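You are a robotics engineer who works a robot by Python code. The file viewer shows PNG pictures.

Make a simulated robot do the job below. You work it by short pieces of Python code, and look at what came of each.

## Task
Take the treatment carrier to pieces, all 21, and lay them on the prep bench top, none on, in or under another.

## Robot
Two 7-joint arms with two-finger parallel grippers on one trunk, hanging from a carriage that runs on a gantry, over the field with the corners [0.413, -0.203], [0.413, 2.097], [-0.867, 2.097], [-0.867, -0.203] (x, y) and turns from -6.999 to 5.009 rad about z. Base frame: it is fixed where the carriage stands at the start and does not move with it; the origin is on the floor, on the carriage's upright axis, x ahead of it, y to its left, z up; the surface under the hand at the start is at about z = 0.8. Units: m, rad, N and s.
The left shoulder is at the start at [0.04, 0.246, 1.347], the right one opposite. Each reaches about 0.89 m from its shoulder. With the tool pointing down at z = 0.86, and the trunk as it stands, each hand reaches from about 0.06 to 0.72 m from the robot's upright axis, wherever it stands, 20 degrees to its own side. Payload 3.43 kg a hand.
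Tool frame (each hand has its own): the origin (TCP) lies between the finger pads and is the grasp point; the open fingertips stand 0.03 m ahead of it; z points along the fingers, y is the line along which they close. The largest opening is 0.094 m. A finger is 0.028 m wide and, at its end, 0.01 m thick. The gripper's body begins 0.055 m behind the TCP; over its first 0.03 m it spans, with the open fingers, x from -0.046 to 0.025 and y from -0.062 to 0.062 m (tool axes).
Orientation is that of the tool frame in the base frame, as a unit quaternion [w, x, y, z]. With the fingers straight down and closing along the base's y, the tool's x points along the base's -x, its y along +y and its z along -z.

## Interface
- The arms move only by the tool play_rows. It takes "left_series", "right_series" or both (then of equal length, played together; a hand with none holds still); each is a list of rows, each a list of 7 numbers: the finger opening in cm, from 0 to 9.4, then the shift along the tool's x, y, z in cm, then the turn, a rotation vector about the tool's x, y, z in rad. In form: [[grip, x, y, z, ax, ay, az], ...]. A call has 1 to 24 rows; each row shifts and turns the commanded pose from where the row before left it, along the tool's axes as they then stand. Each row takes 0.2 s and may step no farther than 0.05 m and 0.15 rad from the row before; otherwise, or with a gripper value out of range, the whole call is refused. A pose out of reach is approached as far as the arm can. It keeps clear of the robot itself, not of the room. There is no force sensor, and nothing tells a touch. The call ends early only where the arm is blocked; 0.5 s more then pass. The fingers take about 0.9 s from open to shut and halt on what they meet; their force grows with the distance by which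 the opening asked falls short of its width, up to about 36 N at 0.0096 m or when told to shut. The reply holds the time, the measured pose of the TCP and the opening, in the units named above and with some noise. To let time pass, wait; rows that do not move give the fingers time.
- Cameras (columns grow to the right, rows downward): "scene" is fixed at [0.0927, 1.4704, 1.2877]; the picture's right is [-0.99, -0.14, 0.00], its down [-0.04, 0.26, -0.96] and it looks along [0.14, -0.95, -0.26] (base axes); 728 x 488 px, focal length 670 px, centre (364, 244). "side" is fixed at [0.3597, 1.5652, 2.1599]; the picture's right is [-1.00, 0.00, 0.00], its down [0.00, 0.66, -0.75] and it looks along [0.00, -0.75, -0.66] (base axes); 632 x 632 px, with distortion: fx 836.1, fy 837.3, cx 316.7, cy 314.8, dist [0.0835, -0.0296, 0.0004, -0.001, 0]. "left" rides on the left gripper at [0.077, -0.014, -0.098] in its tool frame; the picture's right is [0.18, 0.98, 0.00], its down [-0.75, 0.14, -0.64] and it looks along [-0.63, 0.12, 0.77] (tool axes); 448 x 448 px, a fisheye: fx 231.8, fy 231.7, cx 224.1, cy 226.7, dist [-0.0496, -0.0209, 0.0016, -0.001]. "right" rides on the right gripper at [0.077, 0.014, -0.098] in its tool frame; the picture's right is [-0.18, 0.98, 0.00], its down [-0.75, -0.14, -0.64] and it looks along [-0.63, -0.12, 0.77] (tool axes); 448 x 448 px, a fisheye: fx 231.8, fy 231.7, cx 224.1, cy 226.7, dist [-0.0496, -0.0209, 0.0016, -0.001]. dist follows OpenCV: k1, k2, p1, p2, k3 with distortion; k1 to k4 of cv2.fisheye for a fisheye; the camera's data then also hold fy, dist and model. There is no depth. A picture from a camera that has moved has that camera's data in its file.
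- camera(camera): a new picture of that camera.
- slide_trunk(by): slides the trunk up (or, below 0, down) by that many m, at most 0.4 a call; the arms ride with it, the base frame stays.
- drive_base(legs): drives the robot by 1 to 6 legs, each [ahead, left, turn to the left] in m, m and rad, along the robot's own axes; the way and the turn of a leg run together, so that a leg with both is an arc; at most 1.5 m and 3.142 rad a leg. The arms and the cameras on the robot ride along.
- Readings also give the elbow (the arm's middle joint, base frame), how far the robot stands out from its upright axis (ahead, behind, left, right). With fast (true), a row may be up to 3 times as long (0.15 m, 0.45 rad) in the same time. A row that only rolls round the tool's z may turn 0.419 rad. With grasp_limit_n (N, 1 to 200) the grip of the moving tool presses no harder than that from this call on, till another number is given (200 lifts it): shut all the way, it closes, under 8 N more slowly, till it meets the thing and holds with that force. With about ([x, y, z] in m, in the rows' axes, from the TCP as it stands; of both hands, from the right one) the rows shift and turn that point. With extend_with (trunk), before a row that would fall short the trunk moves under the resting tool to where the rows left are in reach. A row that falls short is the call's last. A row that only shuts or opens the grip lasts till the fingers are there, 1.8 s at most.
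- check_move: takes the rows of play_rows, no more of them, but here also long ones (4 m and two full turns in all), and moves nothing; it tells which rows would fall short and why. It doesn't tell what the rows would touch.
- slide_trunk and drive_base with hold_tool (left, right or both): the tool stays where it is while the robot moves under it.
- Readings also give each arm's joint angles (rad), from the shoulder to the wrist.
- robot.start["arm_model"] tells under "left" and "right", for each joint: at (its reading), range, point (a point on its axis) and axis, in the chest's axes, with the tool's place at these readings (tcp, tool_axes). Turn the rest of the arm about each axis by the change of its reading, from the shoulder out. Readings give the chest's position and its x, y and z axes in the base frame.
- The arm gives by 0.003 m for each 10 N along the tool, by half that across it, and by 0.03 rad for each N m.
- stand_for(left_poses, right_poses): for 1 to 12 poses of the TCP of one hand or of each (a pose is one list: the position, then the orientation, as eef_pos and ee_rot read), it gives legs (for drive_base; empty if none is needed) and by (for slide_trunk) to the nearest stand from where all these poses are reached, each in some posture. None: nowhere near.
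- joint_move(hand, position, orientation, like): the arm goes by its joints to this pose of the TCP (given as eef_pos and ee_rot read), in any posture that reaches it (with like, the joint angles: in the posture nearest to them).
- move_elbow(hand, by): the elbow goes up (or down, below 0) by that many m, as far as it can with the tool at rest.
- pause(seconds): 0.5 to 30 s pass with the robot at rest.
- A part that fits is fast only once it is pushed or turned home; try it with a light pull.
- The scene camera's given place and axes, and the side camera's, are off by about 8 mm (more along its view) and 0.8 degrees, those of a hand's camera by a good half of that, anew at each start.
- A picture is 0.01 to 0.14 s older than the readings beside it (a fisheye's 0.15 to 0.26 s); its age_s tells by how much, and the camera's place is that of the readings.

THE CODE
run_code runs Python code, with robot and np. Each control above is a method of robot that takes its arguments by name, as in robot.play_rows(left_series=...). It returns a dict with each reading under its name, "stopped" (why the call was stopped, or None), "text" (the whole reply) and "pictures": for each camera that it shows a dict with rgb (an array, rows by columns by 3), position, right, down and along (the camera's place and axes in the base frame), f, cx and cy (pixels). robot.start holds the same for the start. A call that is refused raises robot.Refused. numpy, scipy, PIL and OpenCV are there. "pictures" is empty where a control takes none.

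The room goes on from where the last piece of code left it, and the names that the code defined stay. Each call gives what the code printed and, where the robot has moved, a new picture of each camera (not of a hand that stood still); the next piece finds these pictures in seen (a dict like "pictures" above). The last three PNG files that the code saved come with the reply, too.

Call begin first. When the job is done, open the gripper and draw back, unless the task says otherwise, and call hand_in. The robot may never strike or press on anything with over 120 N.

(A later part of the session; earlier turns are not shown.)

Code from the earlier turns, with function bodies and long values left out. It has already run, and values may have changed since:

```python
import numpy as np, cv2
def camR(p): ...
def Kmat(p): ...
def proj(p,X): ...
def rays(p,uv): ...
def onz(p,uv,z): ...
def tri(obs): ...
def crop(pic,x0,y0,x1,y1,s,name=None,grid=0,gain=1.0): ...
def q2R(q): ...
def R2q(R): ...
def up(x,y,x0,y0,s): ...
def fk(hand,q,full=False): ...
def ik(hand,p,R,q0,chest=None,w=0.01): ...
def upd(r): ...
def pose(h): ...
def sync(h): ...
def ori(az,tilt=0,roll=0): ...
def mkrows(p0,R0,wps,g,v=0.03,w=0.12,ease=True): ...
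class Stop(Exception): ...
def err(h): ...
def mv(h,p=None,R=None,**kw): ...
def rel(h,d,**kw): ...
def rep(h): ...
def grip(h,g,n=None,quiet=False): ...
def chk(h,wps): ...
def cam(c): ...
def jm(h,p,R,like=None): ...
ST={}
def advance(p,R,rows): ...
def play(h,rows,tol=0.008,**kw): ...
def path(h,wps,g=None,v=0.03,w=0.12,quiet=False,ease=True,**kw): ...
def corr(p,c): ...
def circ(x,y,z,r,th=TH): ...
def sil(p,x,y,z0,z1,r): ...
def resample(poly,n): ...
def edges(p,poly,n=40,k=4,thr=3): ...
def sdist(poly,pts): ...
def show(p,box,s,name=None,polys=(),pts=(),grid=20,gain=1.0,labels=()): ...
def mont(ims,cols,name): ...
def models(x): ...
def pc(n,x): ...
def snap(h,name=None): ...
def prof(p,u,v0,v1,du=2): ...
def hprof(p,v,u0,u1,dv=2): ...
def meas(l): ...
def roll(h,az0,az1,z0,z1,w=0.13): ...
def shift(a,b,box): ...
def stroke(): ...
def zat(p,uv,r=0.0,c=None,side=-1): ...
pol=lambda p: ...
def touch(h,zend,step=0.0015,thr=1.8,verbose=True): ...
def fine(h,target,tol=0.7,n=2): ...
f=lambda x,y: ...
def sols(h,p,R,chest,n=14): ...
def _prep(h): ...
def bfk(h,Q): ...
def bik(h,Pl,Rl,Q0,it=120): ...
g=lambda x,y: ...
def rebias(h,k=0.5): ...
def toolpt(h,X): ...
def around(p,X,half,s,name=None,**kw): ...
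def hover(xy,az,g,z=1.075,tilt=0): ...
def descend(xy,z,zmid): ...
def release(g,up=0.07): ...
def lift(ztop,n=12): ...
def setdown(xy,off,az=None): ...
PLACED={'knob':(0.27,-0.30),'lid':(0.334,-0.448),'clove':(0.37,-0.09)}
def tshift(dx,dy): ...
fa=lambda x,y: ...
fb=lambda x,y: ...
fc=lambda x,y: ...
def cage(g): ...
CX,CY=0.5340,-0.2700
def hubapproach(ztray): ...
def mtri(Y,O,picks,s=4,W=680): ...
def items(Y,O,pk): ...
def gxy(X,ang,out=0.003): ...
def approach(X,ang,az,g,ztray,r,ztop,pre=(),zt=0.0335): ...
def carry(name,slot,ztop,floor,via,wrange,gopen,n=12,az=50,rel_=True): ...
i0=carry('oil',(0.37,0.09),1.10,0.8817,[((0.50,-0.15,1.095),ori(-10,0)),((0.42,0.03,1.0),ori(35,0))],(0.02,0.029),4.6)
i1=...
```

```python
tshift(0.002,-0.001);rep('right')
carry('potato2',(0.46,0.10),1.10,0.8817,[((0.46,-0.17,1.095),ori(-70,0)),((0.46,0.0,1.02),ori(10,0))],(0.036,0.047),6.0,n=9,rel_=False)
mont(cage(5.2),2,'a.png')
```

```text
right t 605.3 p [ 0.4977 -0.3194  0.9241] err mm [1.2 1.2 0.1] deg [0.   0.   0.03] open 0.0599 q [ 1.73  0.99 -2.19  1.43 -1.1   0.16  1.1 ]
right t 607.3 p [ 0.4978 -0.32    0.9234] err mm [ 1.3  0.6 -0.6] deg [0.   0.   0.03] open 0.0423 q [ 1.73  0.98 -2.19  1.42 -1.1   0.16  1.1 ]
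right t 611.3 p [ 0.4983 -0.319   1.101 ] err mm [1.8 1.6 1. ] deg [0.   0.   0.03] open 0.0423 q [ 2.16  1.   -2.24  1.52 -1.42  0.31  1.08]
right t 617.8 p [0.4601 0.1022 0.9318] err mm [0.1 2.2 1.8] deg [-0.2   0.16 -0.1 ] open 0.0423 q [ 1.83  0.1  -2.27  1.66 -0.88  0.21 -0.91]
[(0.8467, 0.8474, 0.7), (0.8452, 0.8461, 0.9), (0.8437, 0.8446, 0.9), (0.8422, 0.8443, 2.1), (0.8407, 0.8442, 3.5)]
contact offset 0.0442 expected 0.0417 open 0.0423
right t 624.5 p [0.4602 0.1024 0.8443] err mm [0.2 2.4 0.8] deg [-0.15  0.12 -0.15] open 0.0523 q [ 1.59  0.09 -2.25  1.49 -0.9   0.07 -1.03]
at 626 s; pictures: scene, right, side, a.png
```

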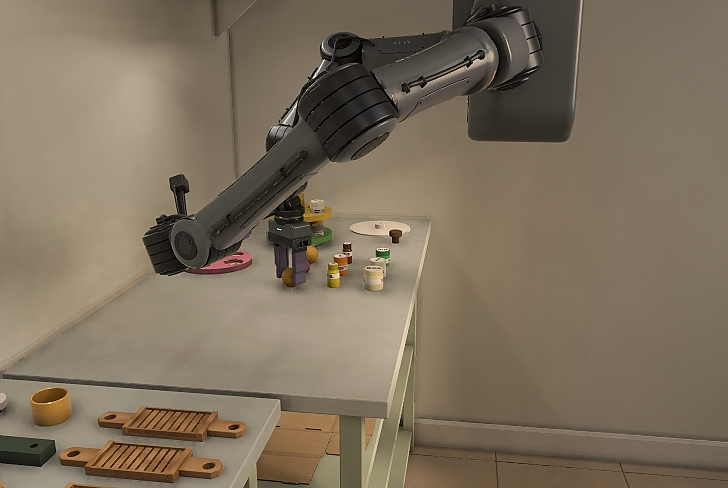

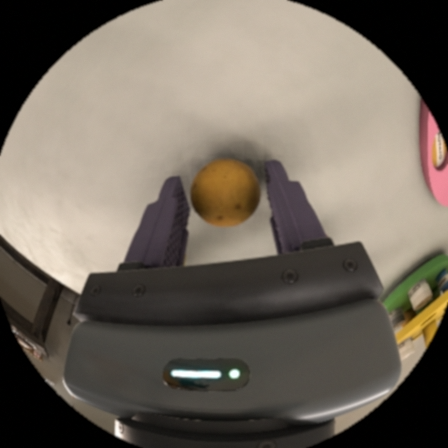

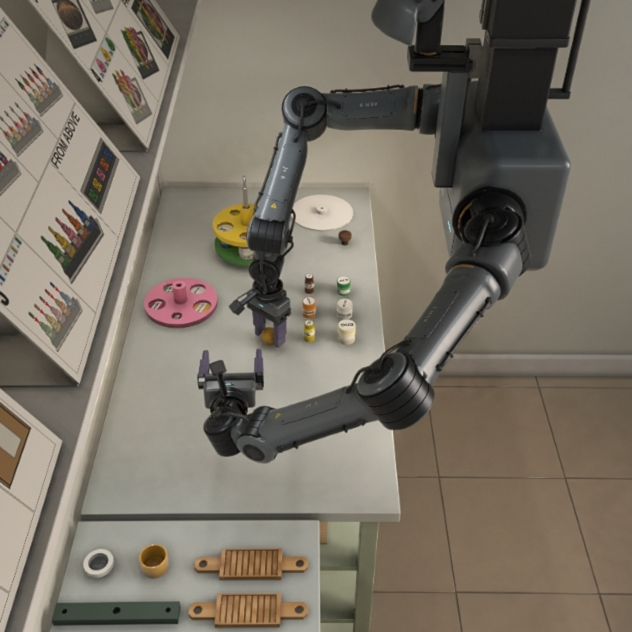

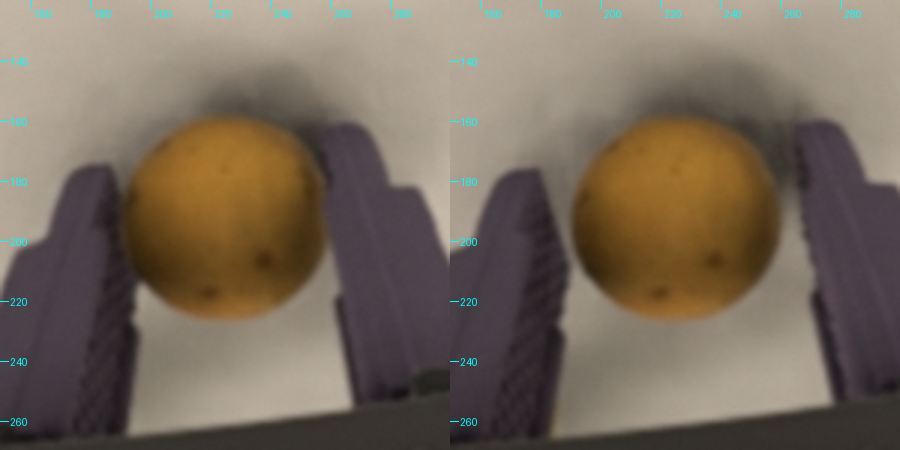

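```python
grip('right',6.0,quiet=True);rel('right',[0,0,0.08],v=0.015,quiet=True);rebias('right')
i1=approach((0.4782,-0.2514),162,-198,5.6,0.891,0.019,0.917,pre=[((0.46,-0.04,1.04),ori(-20,0)),((0.47,-0.17,1.085),ori(-115,0))])
mont(i1,2,'a.png')
```

```text
right t 637.7 p [ 0.476  -0.2513  1.0793] err mm [ 0.7 -0.8 -0.7] deg [ 0.36  0.06 -0.06] open 0.0575 q [ 2.08  1.01 -2.13  1.74 -1.4   0.24  2.54]
right t 641.9 p [ 0.4759 -0.2507  0.925 ] err mm [ 0.6 -0.2  0.5] deg [ 0.22  0.   -0.03] open 0.0566 q [ 1.71  0.99 -2.11  1.64 -1.14  0.05  2.51]
[0.2468, -0.3698, 1.3085] [0.579, 0.094, 0.593, 0.594]
at 642 s; pictures: scene, right, side, a.png
```

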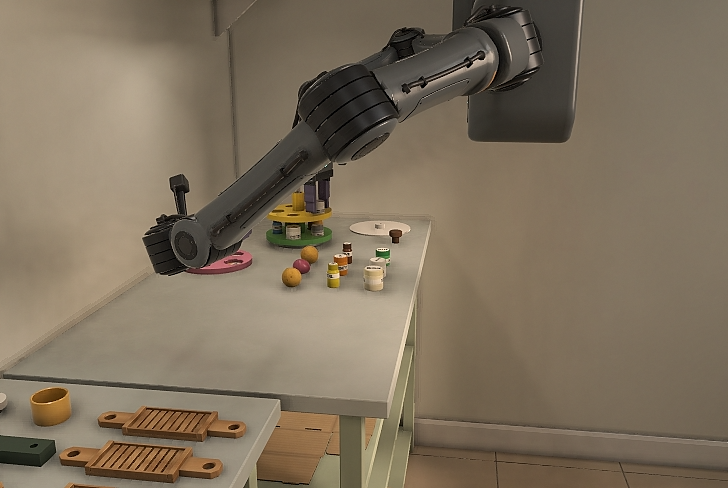

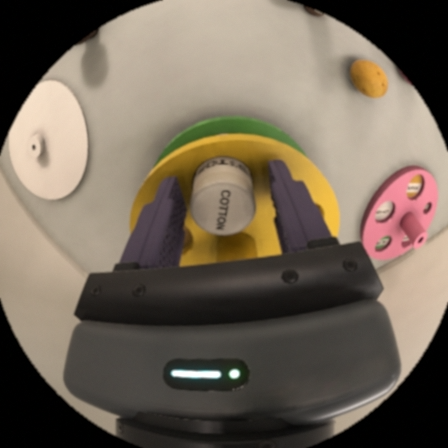

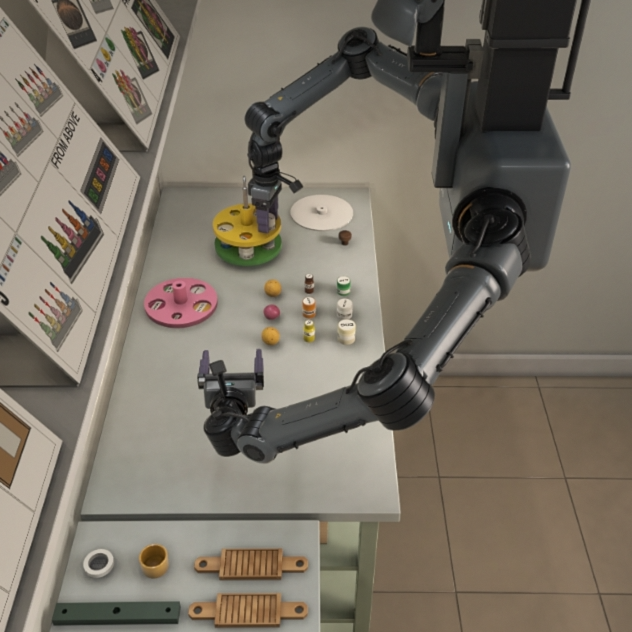

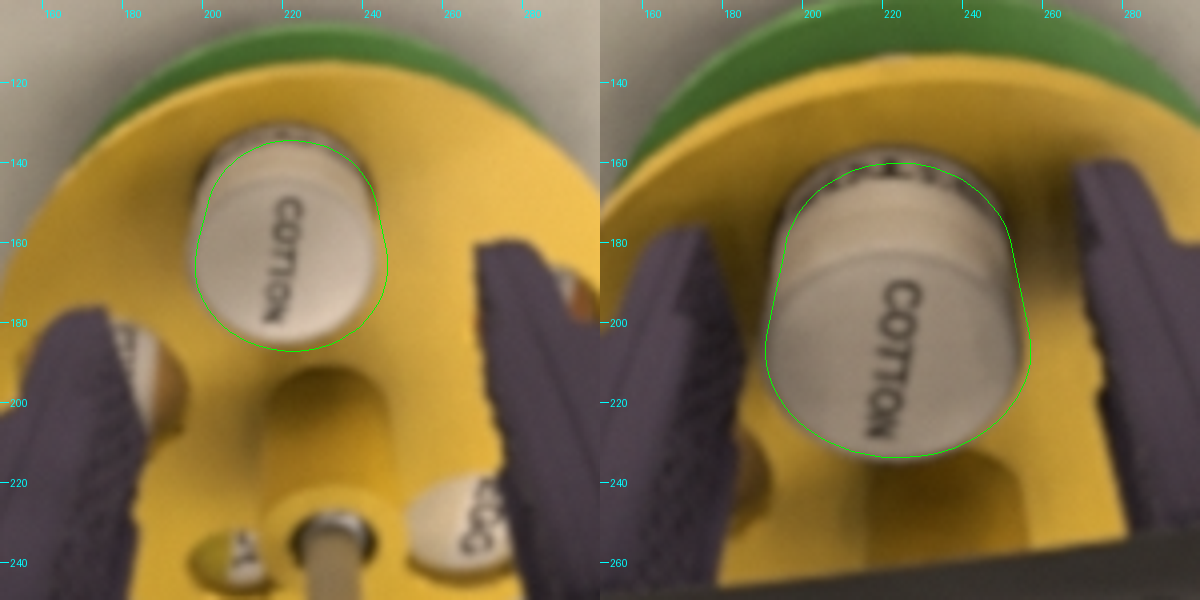

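```python
tshift(0.0005,-0.001)
i0=carry('cotton2',(0.28,0.18),1.09,0.8817,[((0.46,-0.13,1.085),ori(-110,0)),((0.42,0.03,1.02),ori(-20,0)),((0.34,0.15,0.96),ori(40,0))],(0.033,0.042),5.6)
path('right',[((0.38,0.05,1.0),ori(30,5)),((0.43,-0.10,1.03),ori(15,25)),((0.42,-0.24,1.0),ori(0,52))],w=0.145)
hubapproach(0.891)
```

```text
right t 644.2 p [ 0.4752 -0.2512  0.9251] err mm [0.6 0.1 0.6] deg [ 0.22  0.   -0.03] open 0.0373 q [ 1.71  0.99 -2.11  1.64 -1.14  0.05  2.51]
right t 648.3 p [ 0.4756 -0.2526  1.0899] err mm [ 1.  -1.3 -0.1] deg [ 0.22  0.   -0.03] open 0.0373 q [ 2.13  1.01 -2.17  1.74 -1.41  0.27  2.54]
right t 657.3 p [0.2807 0.1802 0.9288] err mm [ 0.7  0.2 -1.2] deg [0.1  0.05 0.16] open 0.0373 q [ 1.87 -0.16 -2.17  2.03 -0.87  0.   -0.36]
[(0.8484, 0.8474, -1.0), (0.8469, 0.8464, -0.5), (0.8454, 0.8454, -0.0), (0.8439, 0.844, 0.1), (0.8424, 0.8439, 1.5)]
contact offset 0.0439 expected 0.0434 open 0.0373
right t 664.8 p [0.2807 0.18   0.8431] err mm [ 0.7  0.  -0.1] deg [0.13 0.19 0.12] open 0.0562 q [ 1.56 -0.12 -2.19  1.86 -0.98 -0.18 -0.53]
right t 672.1 p [ 0.4206 -0.2402  0.9998] err mm [ 0.6 -0.2 -0.2] deg [-0.15  0.05  0.31] open 0.0562 q [ 1.58  1.72 -2.15  2.37 -0.13 -0.67 -1.58]
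right t 676.8 p [ 0.5348 -0.2722  0.9215] err mm [ 0.8 -2.2 -1.5] deg [ 0.06 -0.18  0.16] open 0.0602 q [ 1.35  1.3  -2.21  1.86  0.41 -0.52 -1.62]
[0.145, -0.4215, 1.2489] [0.579, 0.094, 0.594, 0.64]
at 677 s; pictures: scene, right, side, a.png
```

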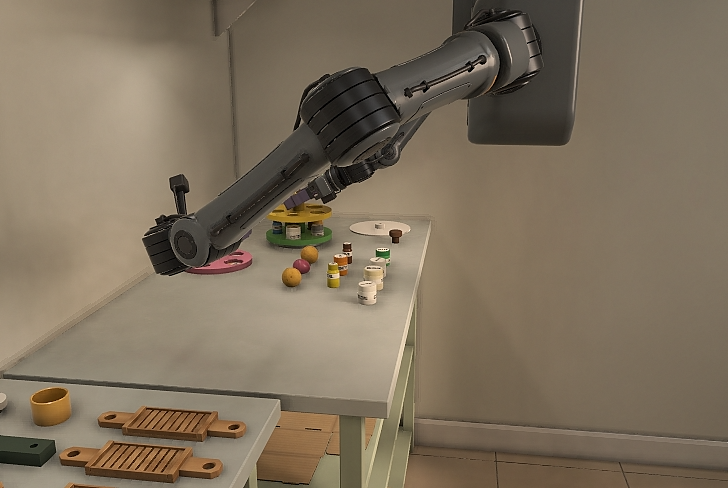

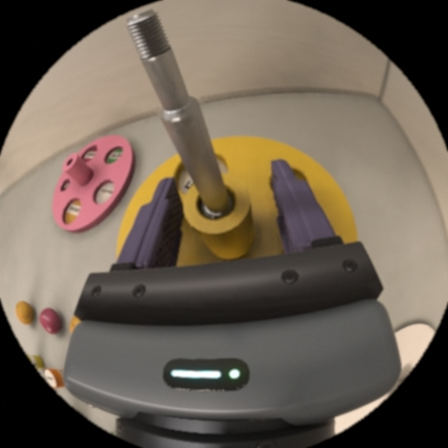

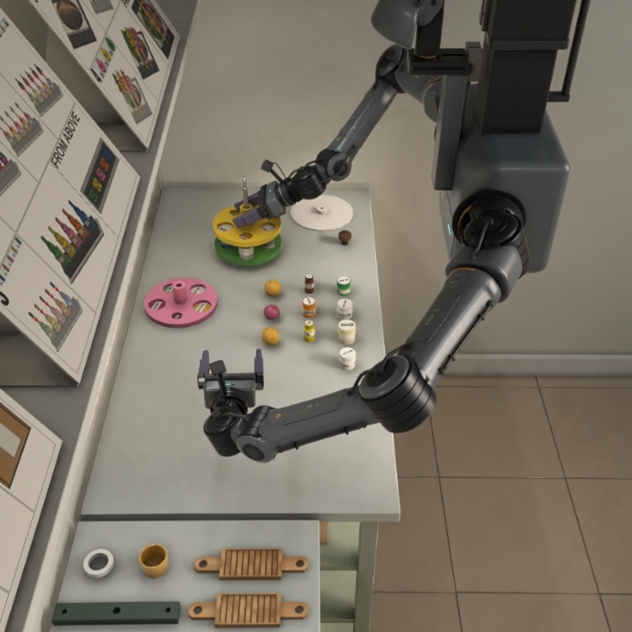

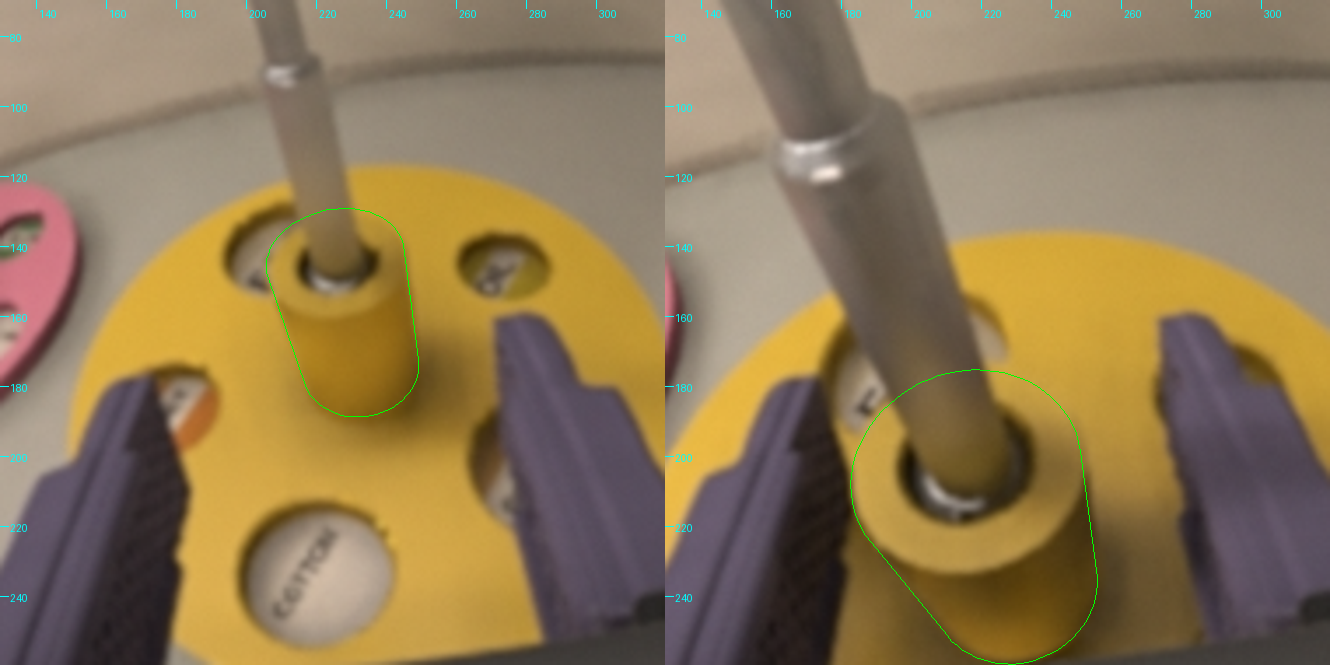

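```python
rel('right',[-0.0003,0.002,0.001],v=0.003)
grip('right',0,n=30);zg=pose('right')[0][2]
ims=[]
for dz,v in ((0.012,0.003),(0.05,0.006),(0.06,0.008),(0.055,0.008)):
    rel('right',[0,0,dz],v=v);ims.append(show(snap('right'),(130,70,320,260),2.2))
    assert np.abs(err('right')[0]).max()<4.5
l=snap('left');ims.append(around(l,(CX,CY,0.98),52,4))
mont(ims,3,'a.png')
```

```text
right t 677.3 p [ 0.5343 -0.2696  0.9235] err mm [ 0.6 -1.6 -0.5] deg [0.05 0.08 0.16] open 0.0602 q [ 1.35  1.3  -2.21  1.86  0.41 -0.52 -1.62]
right t 678.7 p [ 0.5343 -0.2696  0.9236] err mm [ 0.6 -1.6 -0.4] deg [0.05 0.08 0.16] open 0.0368 q [ 1.35  1.3  -2.21  1.86  0.41 -0.52 -1.62]
right t 680.1 p [ 0.5344 -0.2693  0.9363] err mm [ 0.7 -1.3  0.3] deg [0.05 0.08 0.16] open 0.0368 q [ 1.37  1.32 -2.19  1.9   0.37 -0.53 -1.62]
right t 682.6 p [ 0.5341 -0.2674  0.9858] err mm [ 0.4  0.6 -0.2] deg [0.11 0.08 0.06] open 0.0368 q [ 1.46  1.43 -2.11  2.    0.19 -0.55 -1.61]
right t 684.9 p [ 0.5327 -0.2694  1.0455] err mm [-1.  -1.4 -0.5] deg [0.11 0.08 0.06] open 0.0368 q [ 1.55  1.52 -2.    2.11 -0.05 -0.56 -1.53]
right t 687.1 p [ 0.5343 -0.2697  1.1013] err mm [ 0.6 -1.7  0.3] deg [ 0.11 -0.08  0.06] open 0.0368 q [ 1.64  1.57 -1.87  2.16 -0.3  -0.55 -1.41]
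at 687 s; pictures: scene, right, side, a.png
```

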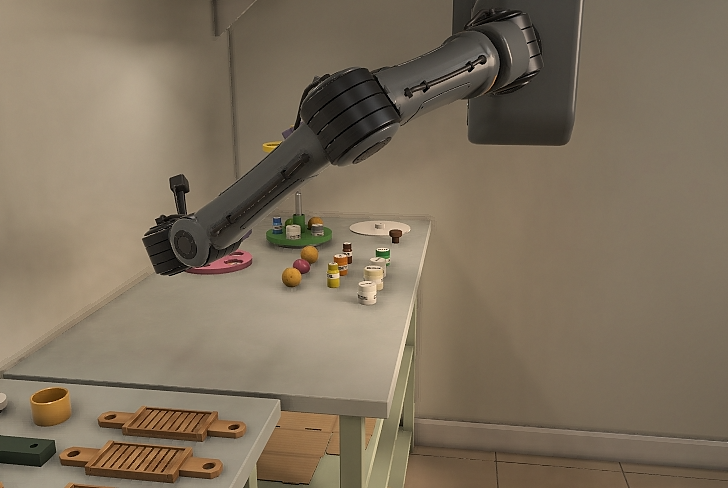

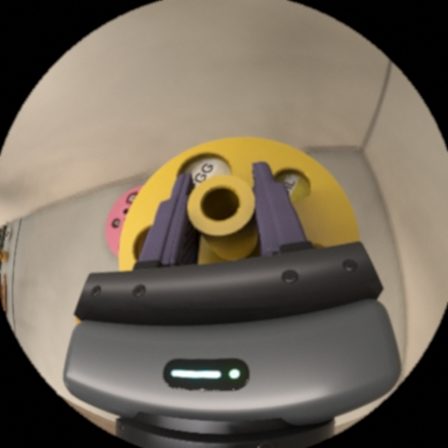

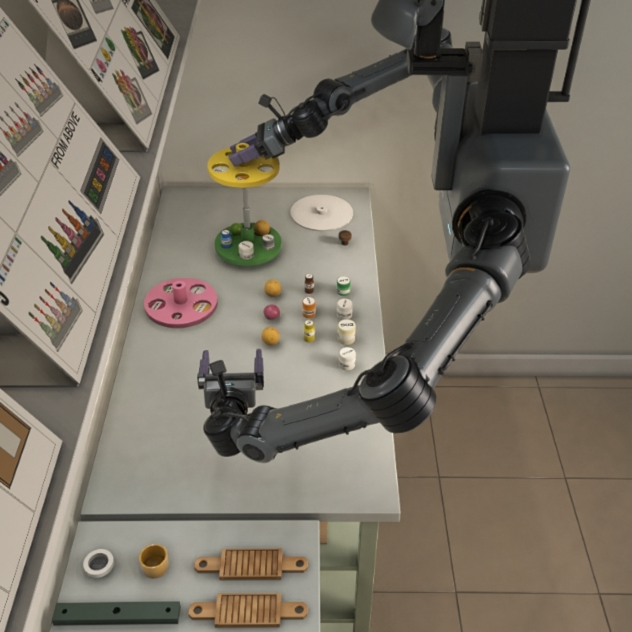

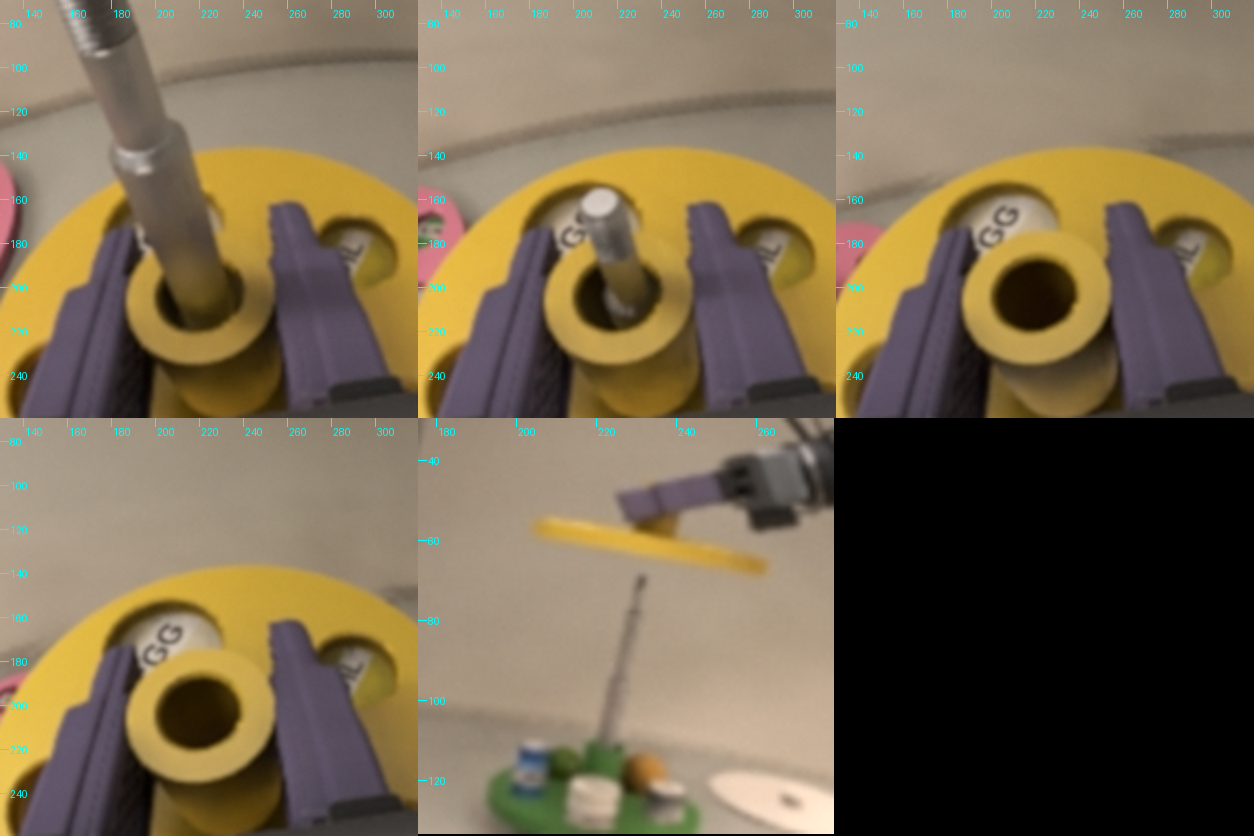

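```python
mv('left',(0.48,0.46,1.0),ori(-85,80))
off=zg-0.877
path('right',[((0.60,-0.06,1.10),ori(5,62)),((0.67,0.15,1.0),ori(15,62)),((0.69,0.175,0.92),ori(15,62))],v=0.025);print(ST['right_elbow'])
setdown((0.69,0.175),off)
assert pose('right')[0][2]-0.8-off<0.003
release(6.2,up=0.09);PLACED['yellow']=(0.69,0.175)
```

```text
left t 688.6 p [0.4802 0.459  0.9997] err mm [ 0.2 -1.  -0.3] deg [-0.07 -0.05  0.12] open 0.0941 q [ 1.35  1.23 -2.04  1.49  0.18  1.15 -2.04]
right t 695.2 p [0.6914 0.1724 0.9181] err mm [ 1.4 -2.6 -1.9] deg [-0.14 -0.05 -0.47] open 0.0368 q [ 1.31  0.16 -2.    1.18 -0.07 -0.73 -1.19]
[0.3617, -0.1311, 1.1985]
[(0.8516, 0.8491, -2.5), (0.8501, 0.8489, -1.2), (0.8486, 0.8486, -0.0)]
contact offset 0.0486 expected 0.0466 open 0.0368
right t 700.6 p [0.6912 0.1731 0.8479] err mm [ 1.2 -1.9 -0.7] deg [-0.11 -0.03 -0.36] open 0.0623 q [ 1.18  0.05 -2.09  0.94  0.05 -0.64 -1.21]
at 703 s; pictures: scene, right, left, side
```

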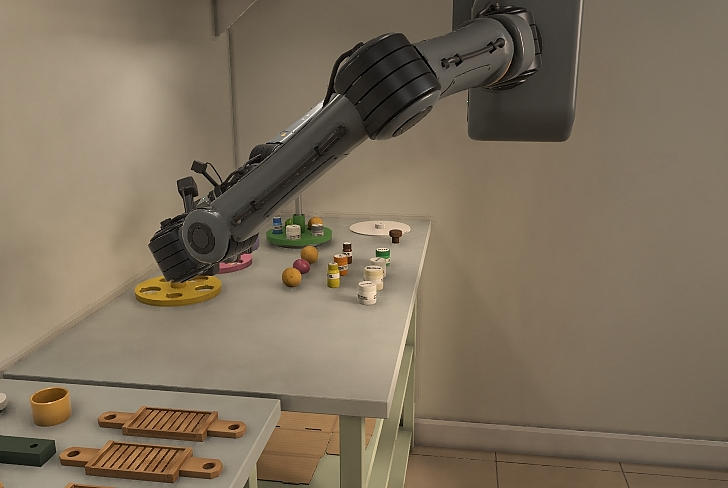

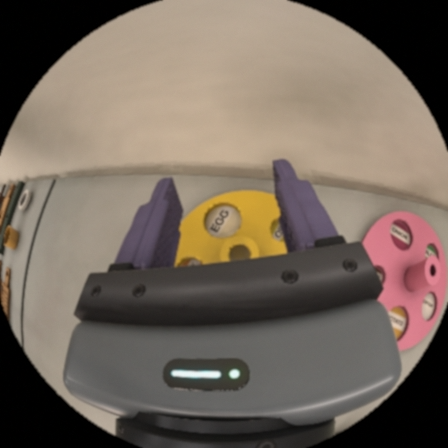

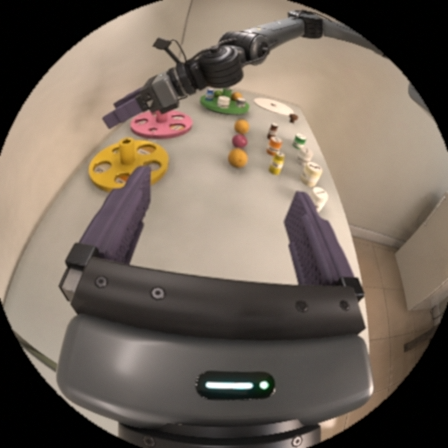

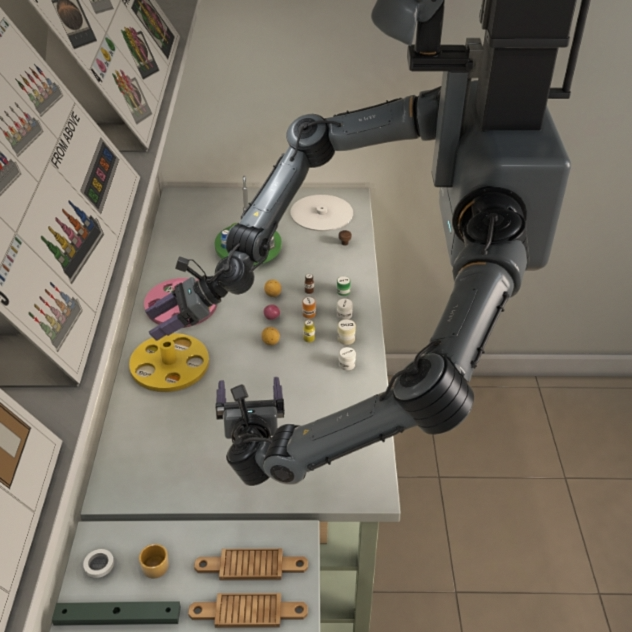

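```python
path('right',[((0.56,0.0,1.04),ori(0,40))],w=0.145,quiet=True)
def snap2(n):
    upd(robot.pause(seconds=0.6));return snap('right',n)
mv('right',(0.53,-0.16,0.96),ori(-75,30),g=8.0,w=0.145);a=snap2('g1')
mv('right',(0.50,-0.16,1.08),ori(-40,15),w=0.145,quiet=True)
mv('right',(0.534,-0.27,1.08),ori(-20,0),w=0.145);b=snap2('g2')
mv('right',(0.534,-0.27,1.08),ori(-100,0),w=0.145);c=snap2('g3')
mv('right',(0.42,-0.27,1.08),ori(-20,10),w=0.145,quiet=True)
mv('right',(0.42,-0.30,0.96),ori(15,30),w=0.145);d=snap2('g4')
Y=[a,b,c,d];O=[(proj(p,(CX,CY,.85))[0]-85).astype(int) for p in Y];print(O)
mont([show(p,(o[0],o[1],o[0]+170,o[1]+170),4,polys=[proj(p,circ(CX,CY,.830,.089))],grid=0,gain=1.15) for p,o in zip(Y,O)],2,'a.png')
```

```text
right t 708.2 p [ 0.531  -0.1598  0.959 ] err mm [ 1.   0.2 -1. ] deg [0.08 0.01 0.05] open 0.0803 q [ 1.8   0.42 -2.26  1.58 -1.37 -0.14  0.86]
right t 712.1 p [ 0.5362 -0.2707  1.0821] err mm [ 2.2 -0.7  2.1] deg [ 0.03 -0.47  0.19] open 0.0803 q [ 2.12  0.83 -2.3   1.46 -1.3   0.39 -0.68]
right t 715.6 p [ 0.5345 -0.2718  1.0777] err mm [ 0.5 -1.8 -2.3] deg [0.   0.   0.02] open 0.0803 q [ 2.05  0.86 -2.19  1.44 -1.36  0.33  0.69]
right t 720.7 p [ 0.4206 -0.3012  0.9593] err mm [ 0.6 -1.2 -0.7] deg [0.22 0.22 0.06] open 0.0803 q [ 2.1   1.65 -2.44  2.05 -0.75 -0.22 -1.56]
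[array([158,  11]), array([141,  33]), array([141,  32]), array([133,   8])]
at 721 s; pictures: scene, right, side, a.png
```

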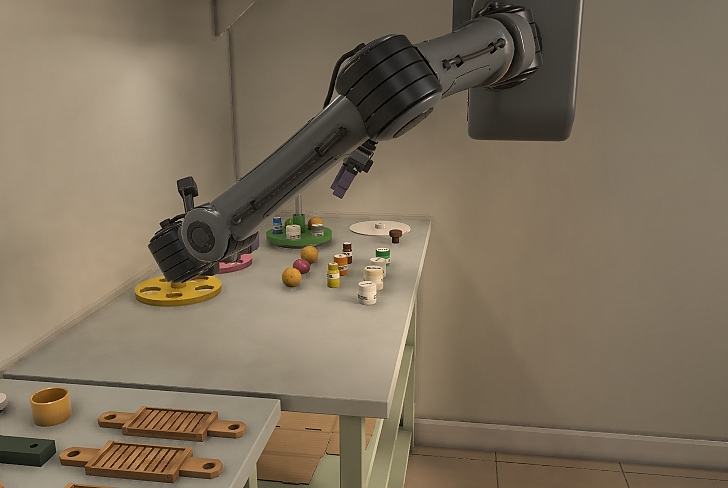

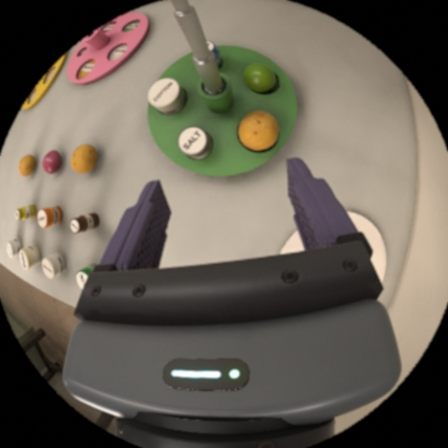

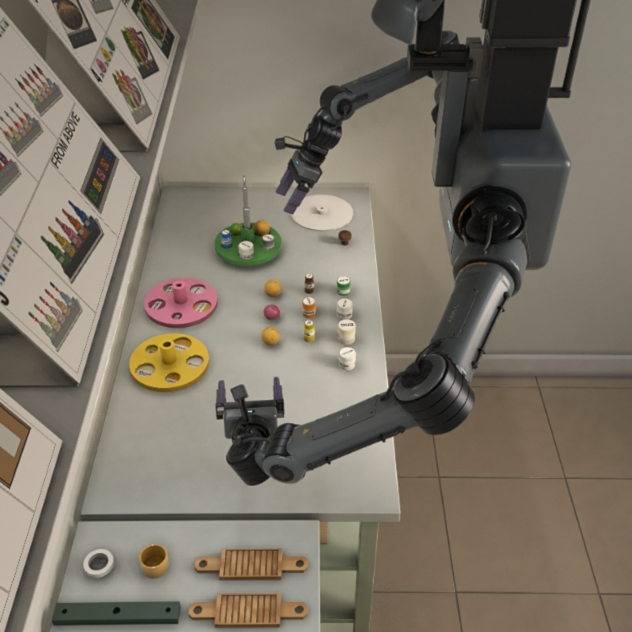

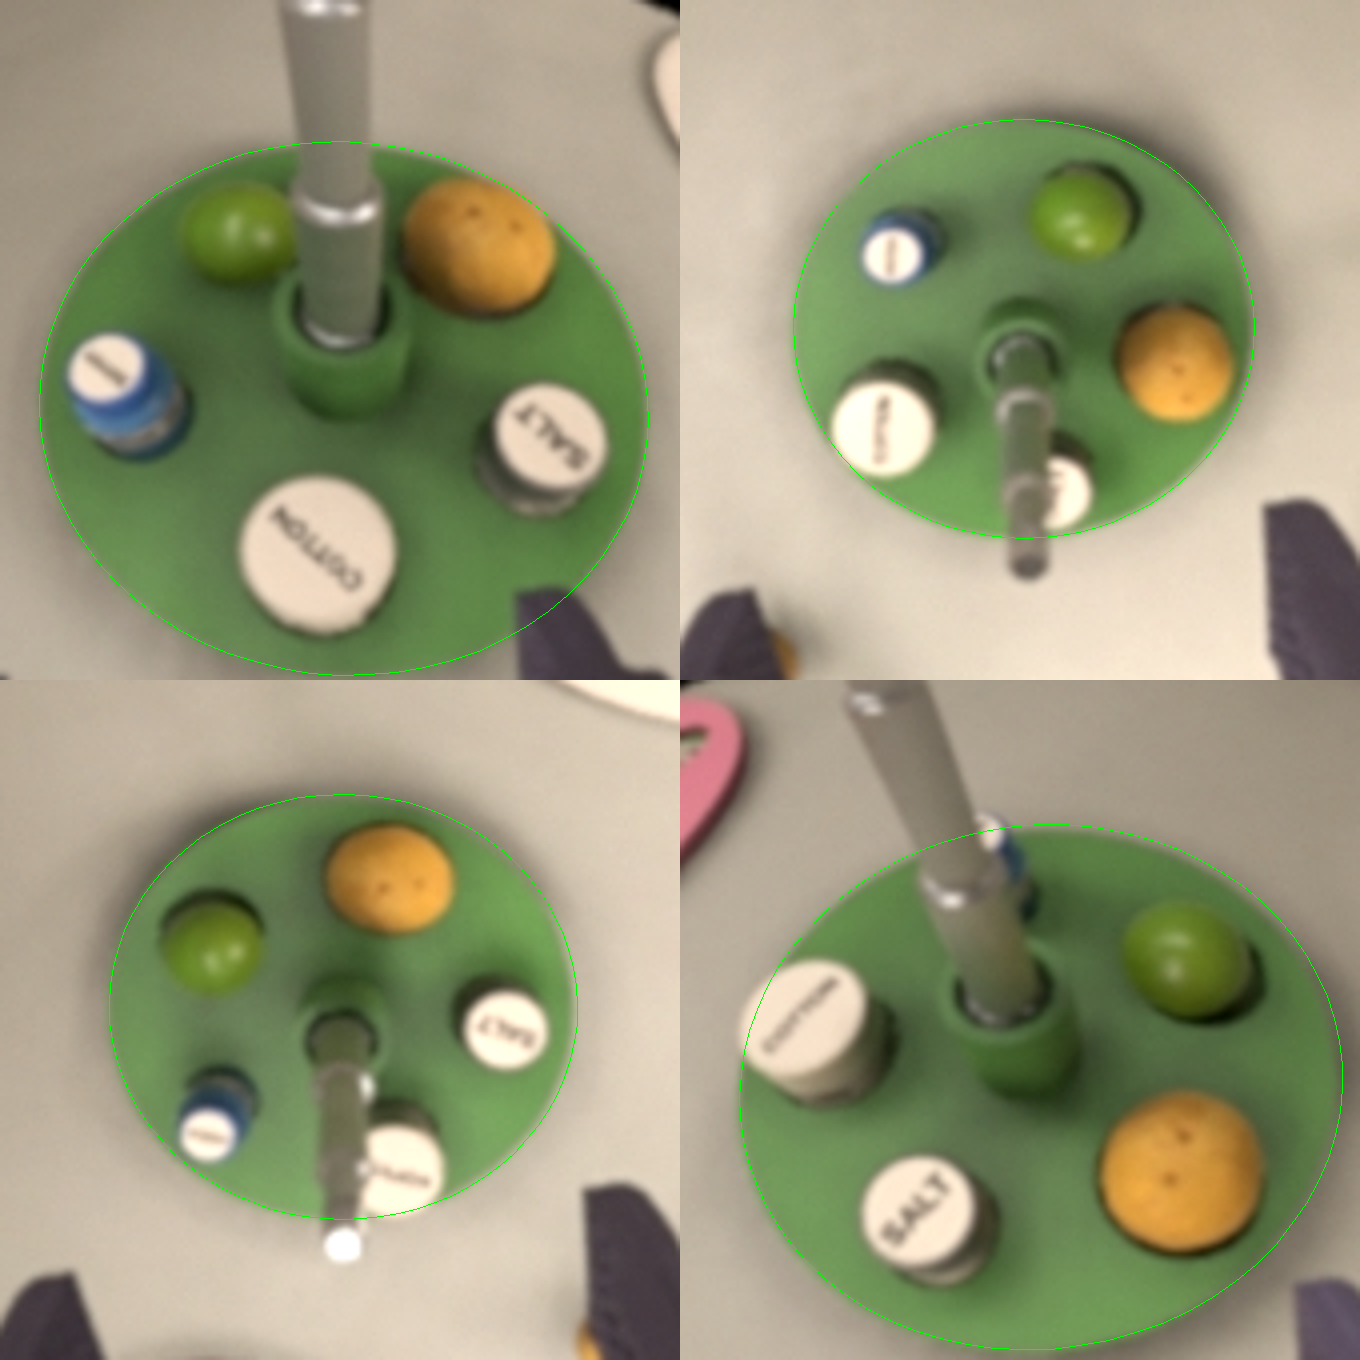

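```python
GI=items(Y,O,{'blue':([(106,369),(892,256),(208,1135)],76),
 'lime':([(1184,959),(240,231),(1081,214),(214,947)],122),
 'potato':([(1183,1168),(481,243),(1176,365),(391,881)],160),
 'salt':([(551,437),(506,1029),(919,1212)],114),
 'cotton':([(317,550),(884,429),(804,1019)],156),
 'hub':([(341,309),(1023,362),(341,1042),(1002,991)],136)})
for s in [(0.37,0.18),(0.46,0.19),(0.28,0.27),(0.37,0.27),(0.46,0.28),(0.55,0.06)]:
    print(s,chk('right',[((0.42,-0.2,1.05),ori(10,10)),((0.44,0.0,1.0),ori(30,0)),((*s,0.93),ori(50,0)),((*s,0.838),ori(50,0))])[:230])
```

```text
blue [ 0.5899 -0.2523  0.8709] dia 0.0195 R 0.0587 ang 17.6 [[-0.2, -0.1], [0.1, -0.4], [0.5, 0.1]]
lime [ 0.5675 -0.3125  0.837 ] dia 0.0349 R 0.0541 ang -51.8 [[1.5, -0.6], [0.4, 0.6], [-0.2, 0.2], [0.4, 0.2]]
potato [ 0.499  -0.3153  0.8412] dia 0.0422 R 0.0572 ang -127.7 [[-0.1, -0.4], [-0.3, -0.0], [-0.0, -0.2], [0.7, -0.2]]
salt [ 0.4789 -0.2507  0.8527] dia 0.0309 R 0.0583 ang 160.7 [[-0.3, 0.3], [0.8, -0.0], [0.6, -0.7]]
cotton [ 0.534  -0.2109  0.8565] dia 0.0381 R 0.0591 ang 90.0 [[0.6, 0.4], [0.1, -0.2], [0.0, -0.5]]
hub [ 0.5342 -0.2694  0.8753] dia 0.0321 R 0.0006 ang 71.2 [[-0.1, 0.7], [-0.1, 0.1], [0.8, -0.2], [1.2, -1.0]]
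(0.37, 0.18) every row is in reach
(0.46, 0.19) every row is in reach
(0.28, 0.27) every row is in reach
(0.37, 0.27) every row is in reach
(0.46, 0.28) every row is in reach
(0.55, 0.06) every row is in reach
at 721 s; pictures: scene, side
```

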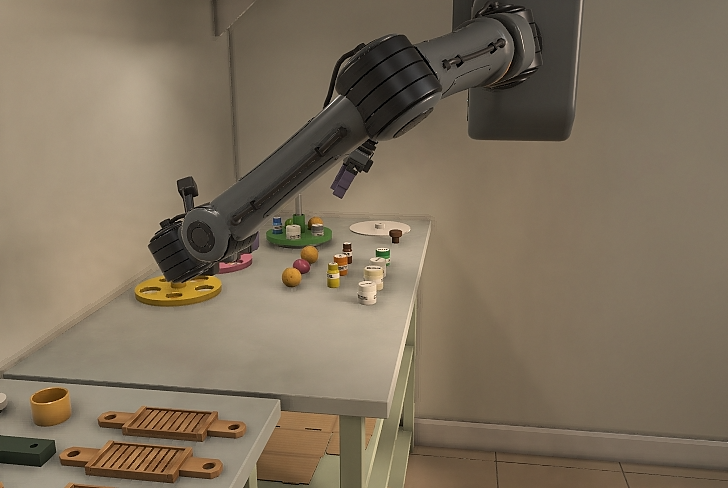

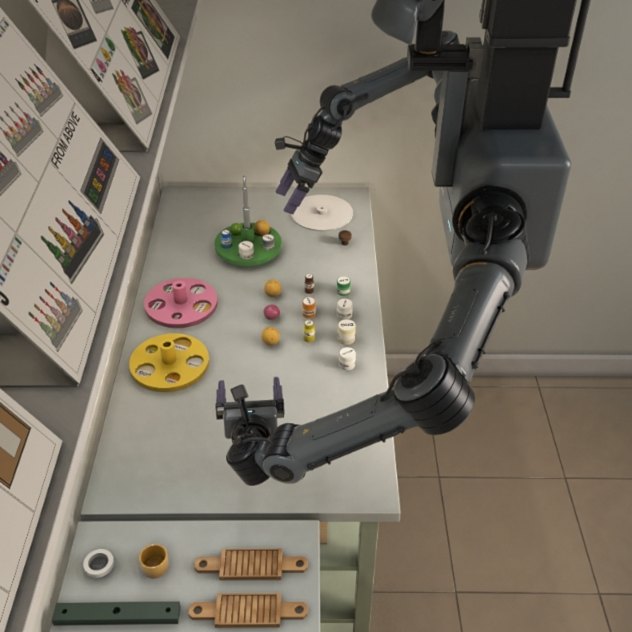

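```python
TL=-5
mv('right',(0.42,-0.28,1.085),ori(10,10),w=0.145,quiet=True)
X=np.array([0.5897,-0.2523]);xy=gxy(X,17.6,0.004)
hover(xy,17.6,4.3,z=1.08)
mv('right',(*xy,0.985),ori(17.6,TL),v=0.02);rebias('right')
mv('right',(*xy,0.915),None,v=0.012);rebias('right')
mv('left',(0.56,0.08,0.97),ori(-88,92))
l=snap('left');r=snap('right')
mont([around(l,(0.56,-0.26,1.02),60,5),show(r,(150,100,300,250),4,polys=[sil(r,*X,.83,.871,.012)])],2,'a.png')
```

```text
right t 725.2 p [ 0.5936 -0.2519  1.0799] err mm [ 0.1 -0.8 -0.1] deg [-0.13  0.1   0.01] open 0.0435 q [ 1.94  0.65 -2.19  1.13 -1.35  0.43 -1.45]
right t 726.9 p [ 0.5933 -0.2529  0.9839] err mm [-0.2 -1.8 -1.1] deg [ 0.44 -0.06  0.01] open 0.0435 q [ 1.74  0.56 -2.22  0.97 -1.26  0.44 -1.47]
right t 728.8 p [ 0.5953 -0.2502  0.9146] err mm [ 1.8  0.9 -0.4] deg [0.2  0.05 0.12] open 0.0435 q [ 1.6   0.51 -2.23  0.88 -1.16  0.43 -1.46]
left t 732.2 p [0.5605 0.0789 0.9688] err mm [ 0.5 -1.1 -1.2] deg [ 0.17 -0.19  0.07] open 0.0941 q [ 1.03  0.39 -1.7   1.12  0.26  0.8  -1.98]
at 732 s; pictures: scene, right, left, side, a.png
```

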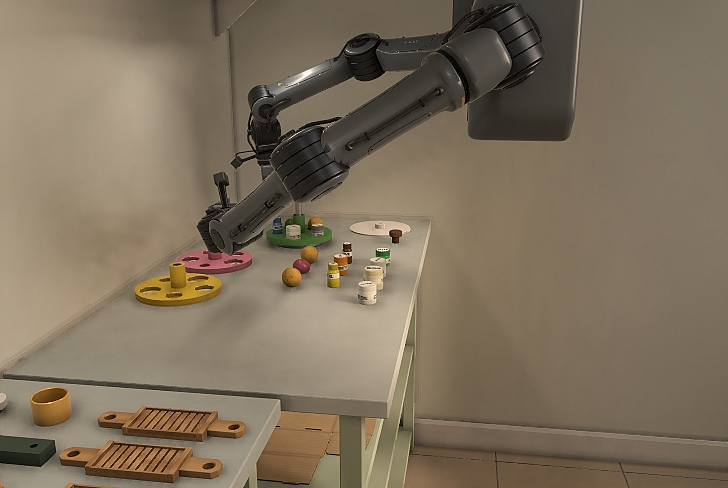

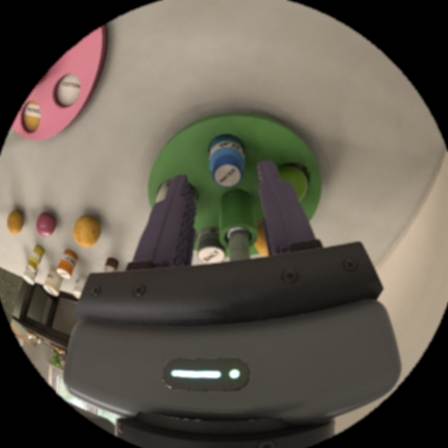

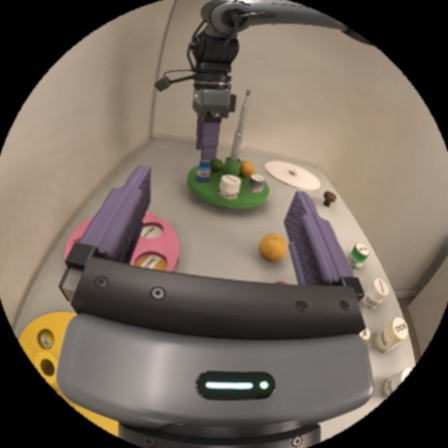

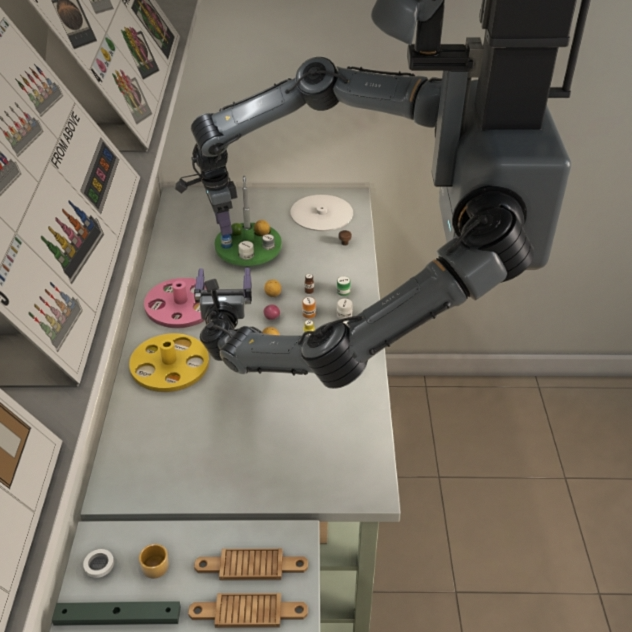

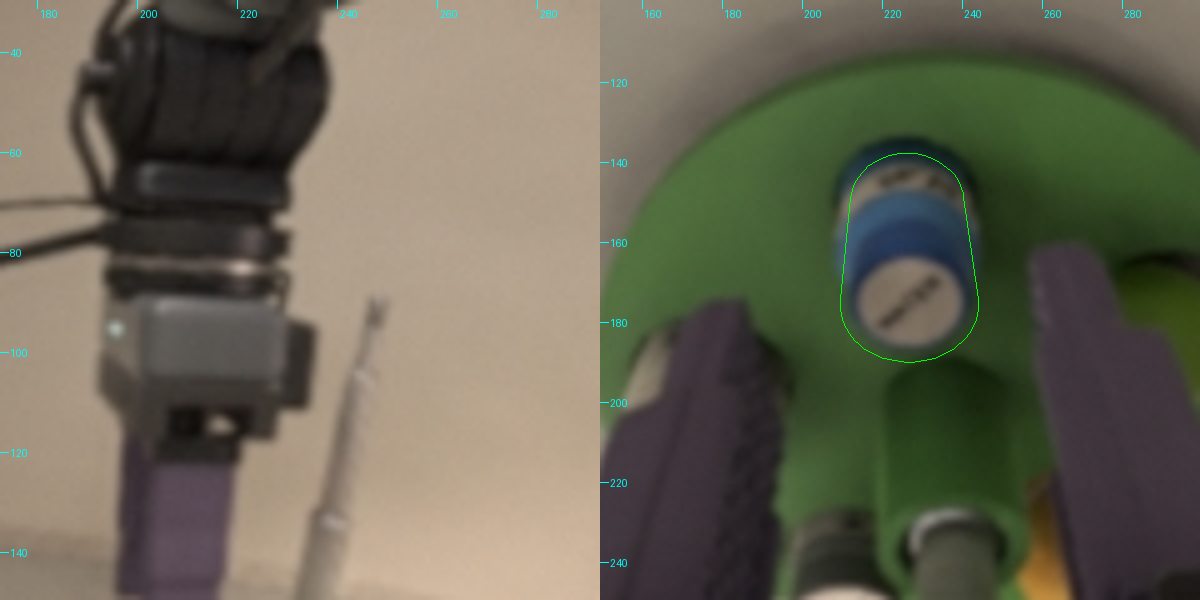

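```python
mv('left',(0.46,0.54,1.02),ori(-80,75));print(ST['left_elbow'])
mv('right',(xy[0]-0.0008,xy[1]-0.0005,0.8645),None,v=0.009)
r=snap('right');show(r,(150,120,300,270),4,'a.png',polys=[sil(r,*X,.83,.871,.012)])
```

```text
left t 736.1 p [0.4594 0.5355 1.0188] err mm [-0.6 -4.5 -1.2] deg [-0.17 -0.    0.02] open 0.0941 q [ 1.42  1.4  -2.    1.5  -0.13  1.19 -2.24]
[0.1272, 0.7197, 1.2718]
right t 737.9 p [ 0.5932 -0.2524  0.8648] err mm [ 0.5 -0.8  0.3] deg [ 0.15  0.04 -0.02] open 0.0435 q [ 1.48  0.46 -2.24  0.76 -1.08  0.45 -1.47]
at 738 s; pictures: scene, right, left, side, a.png
```

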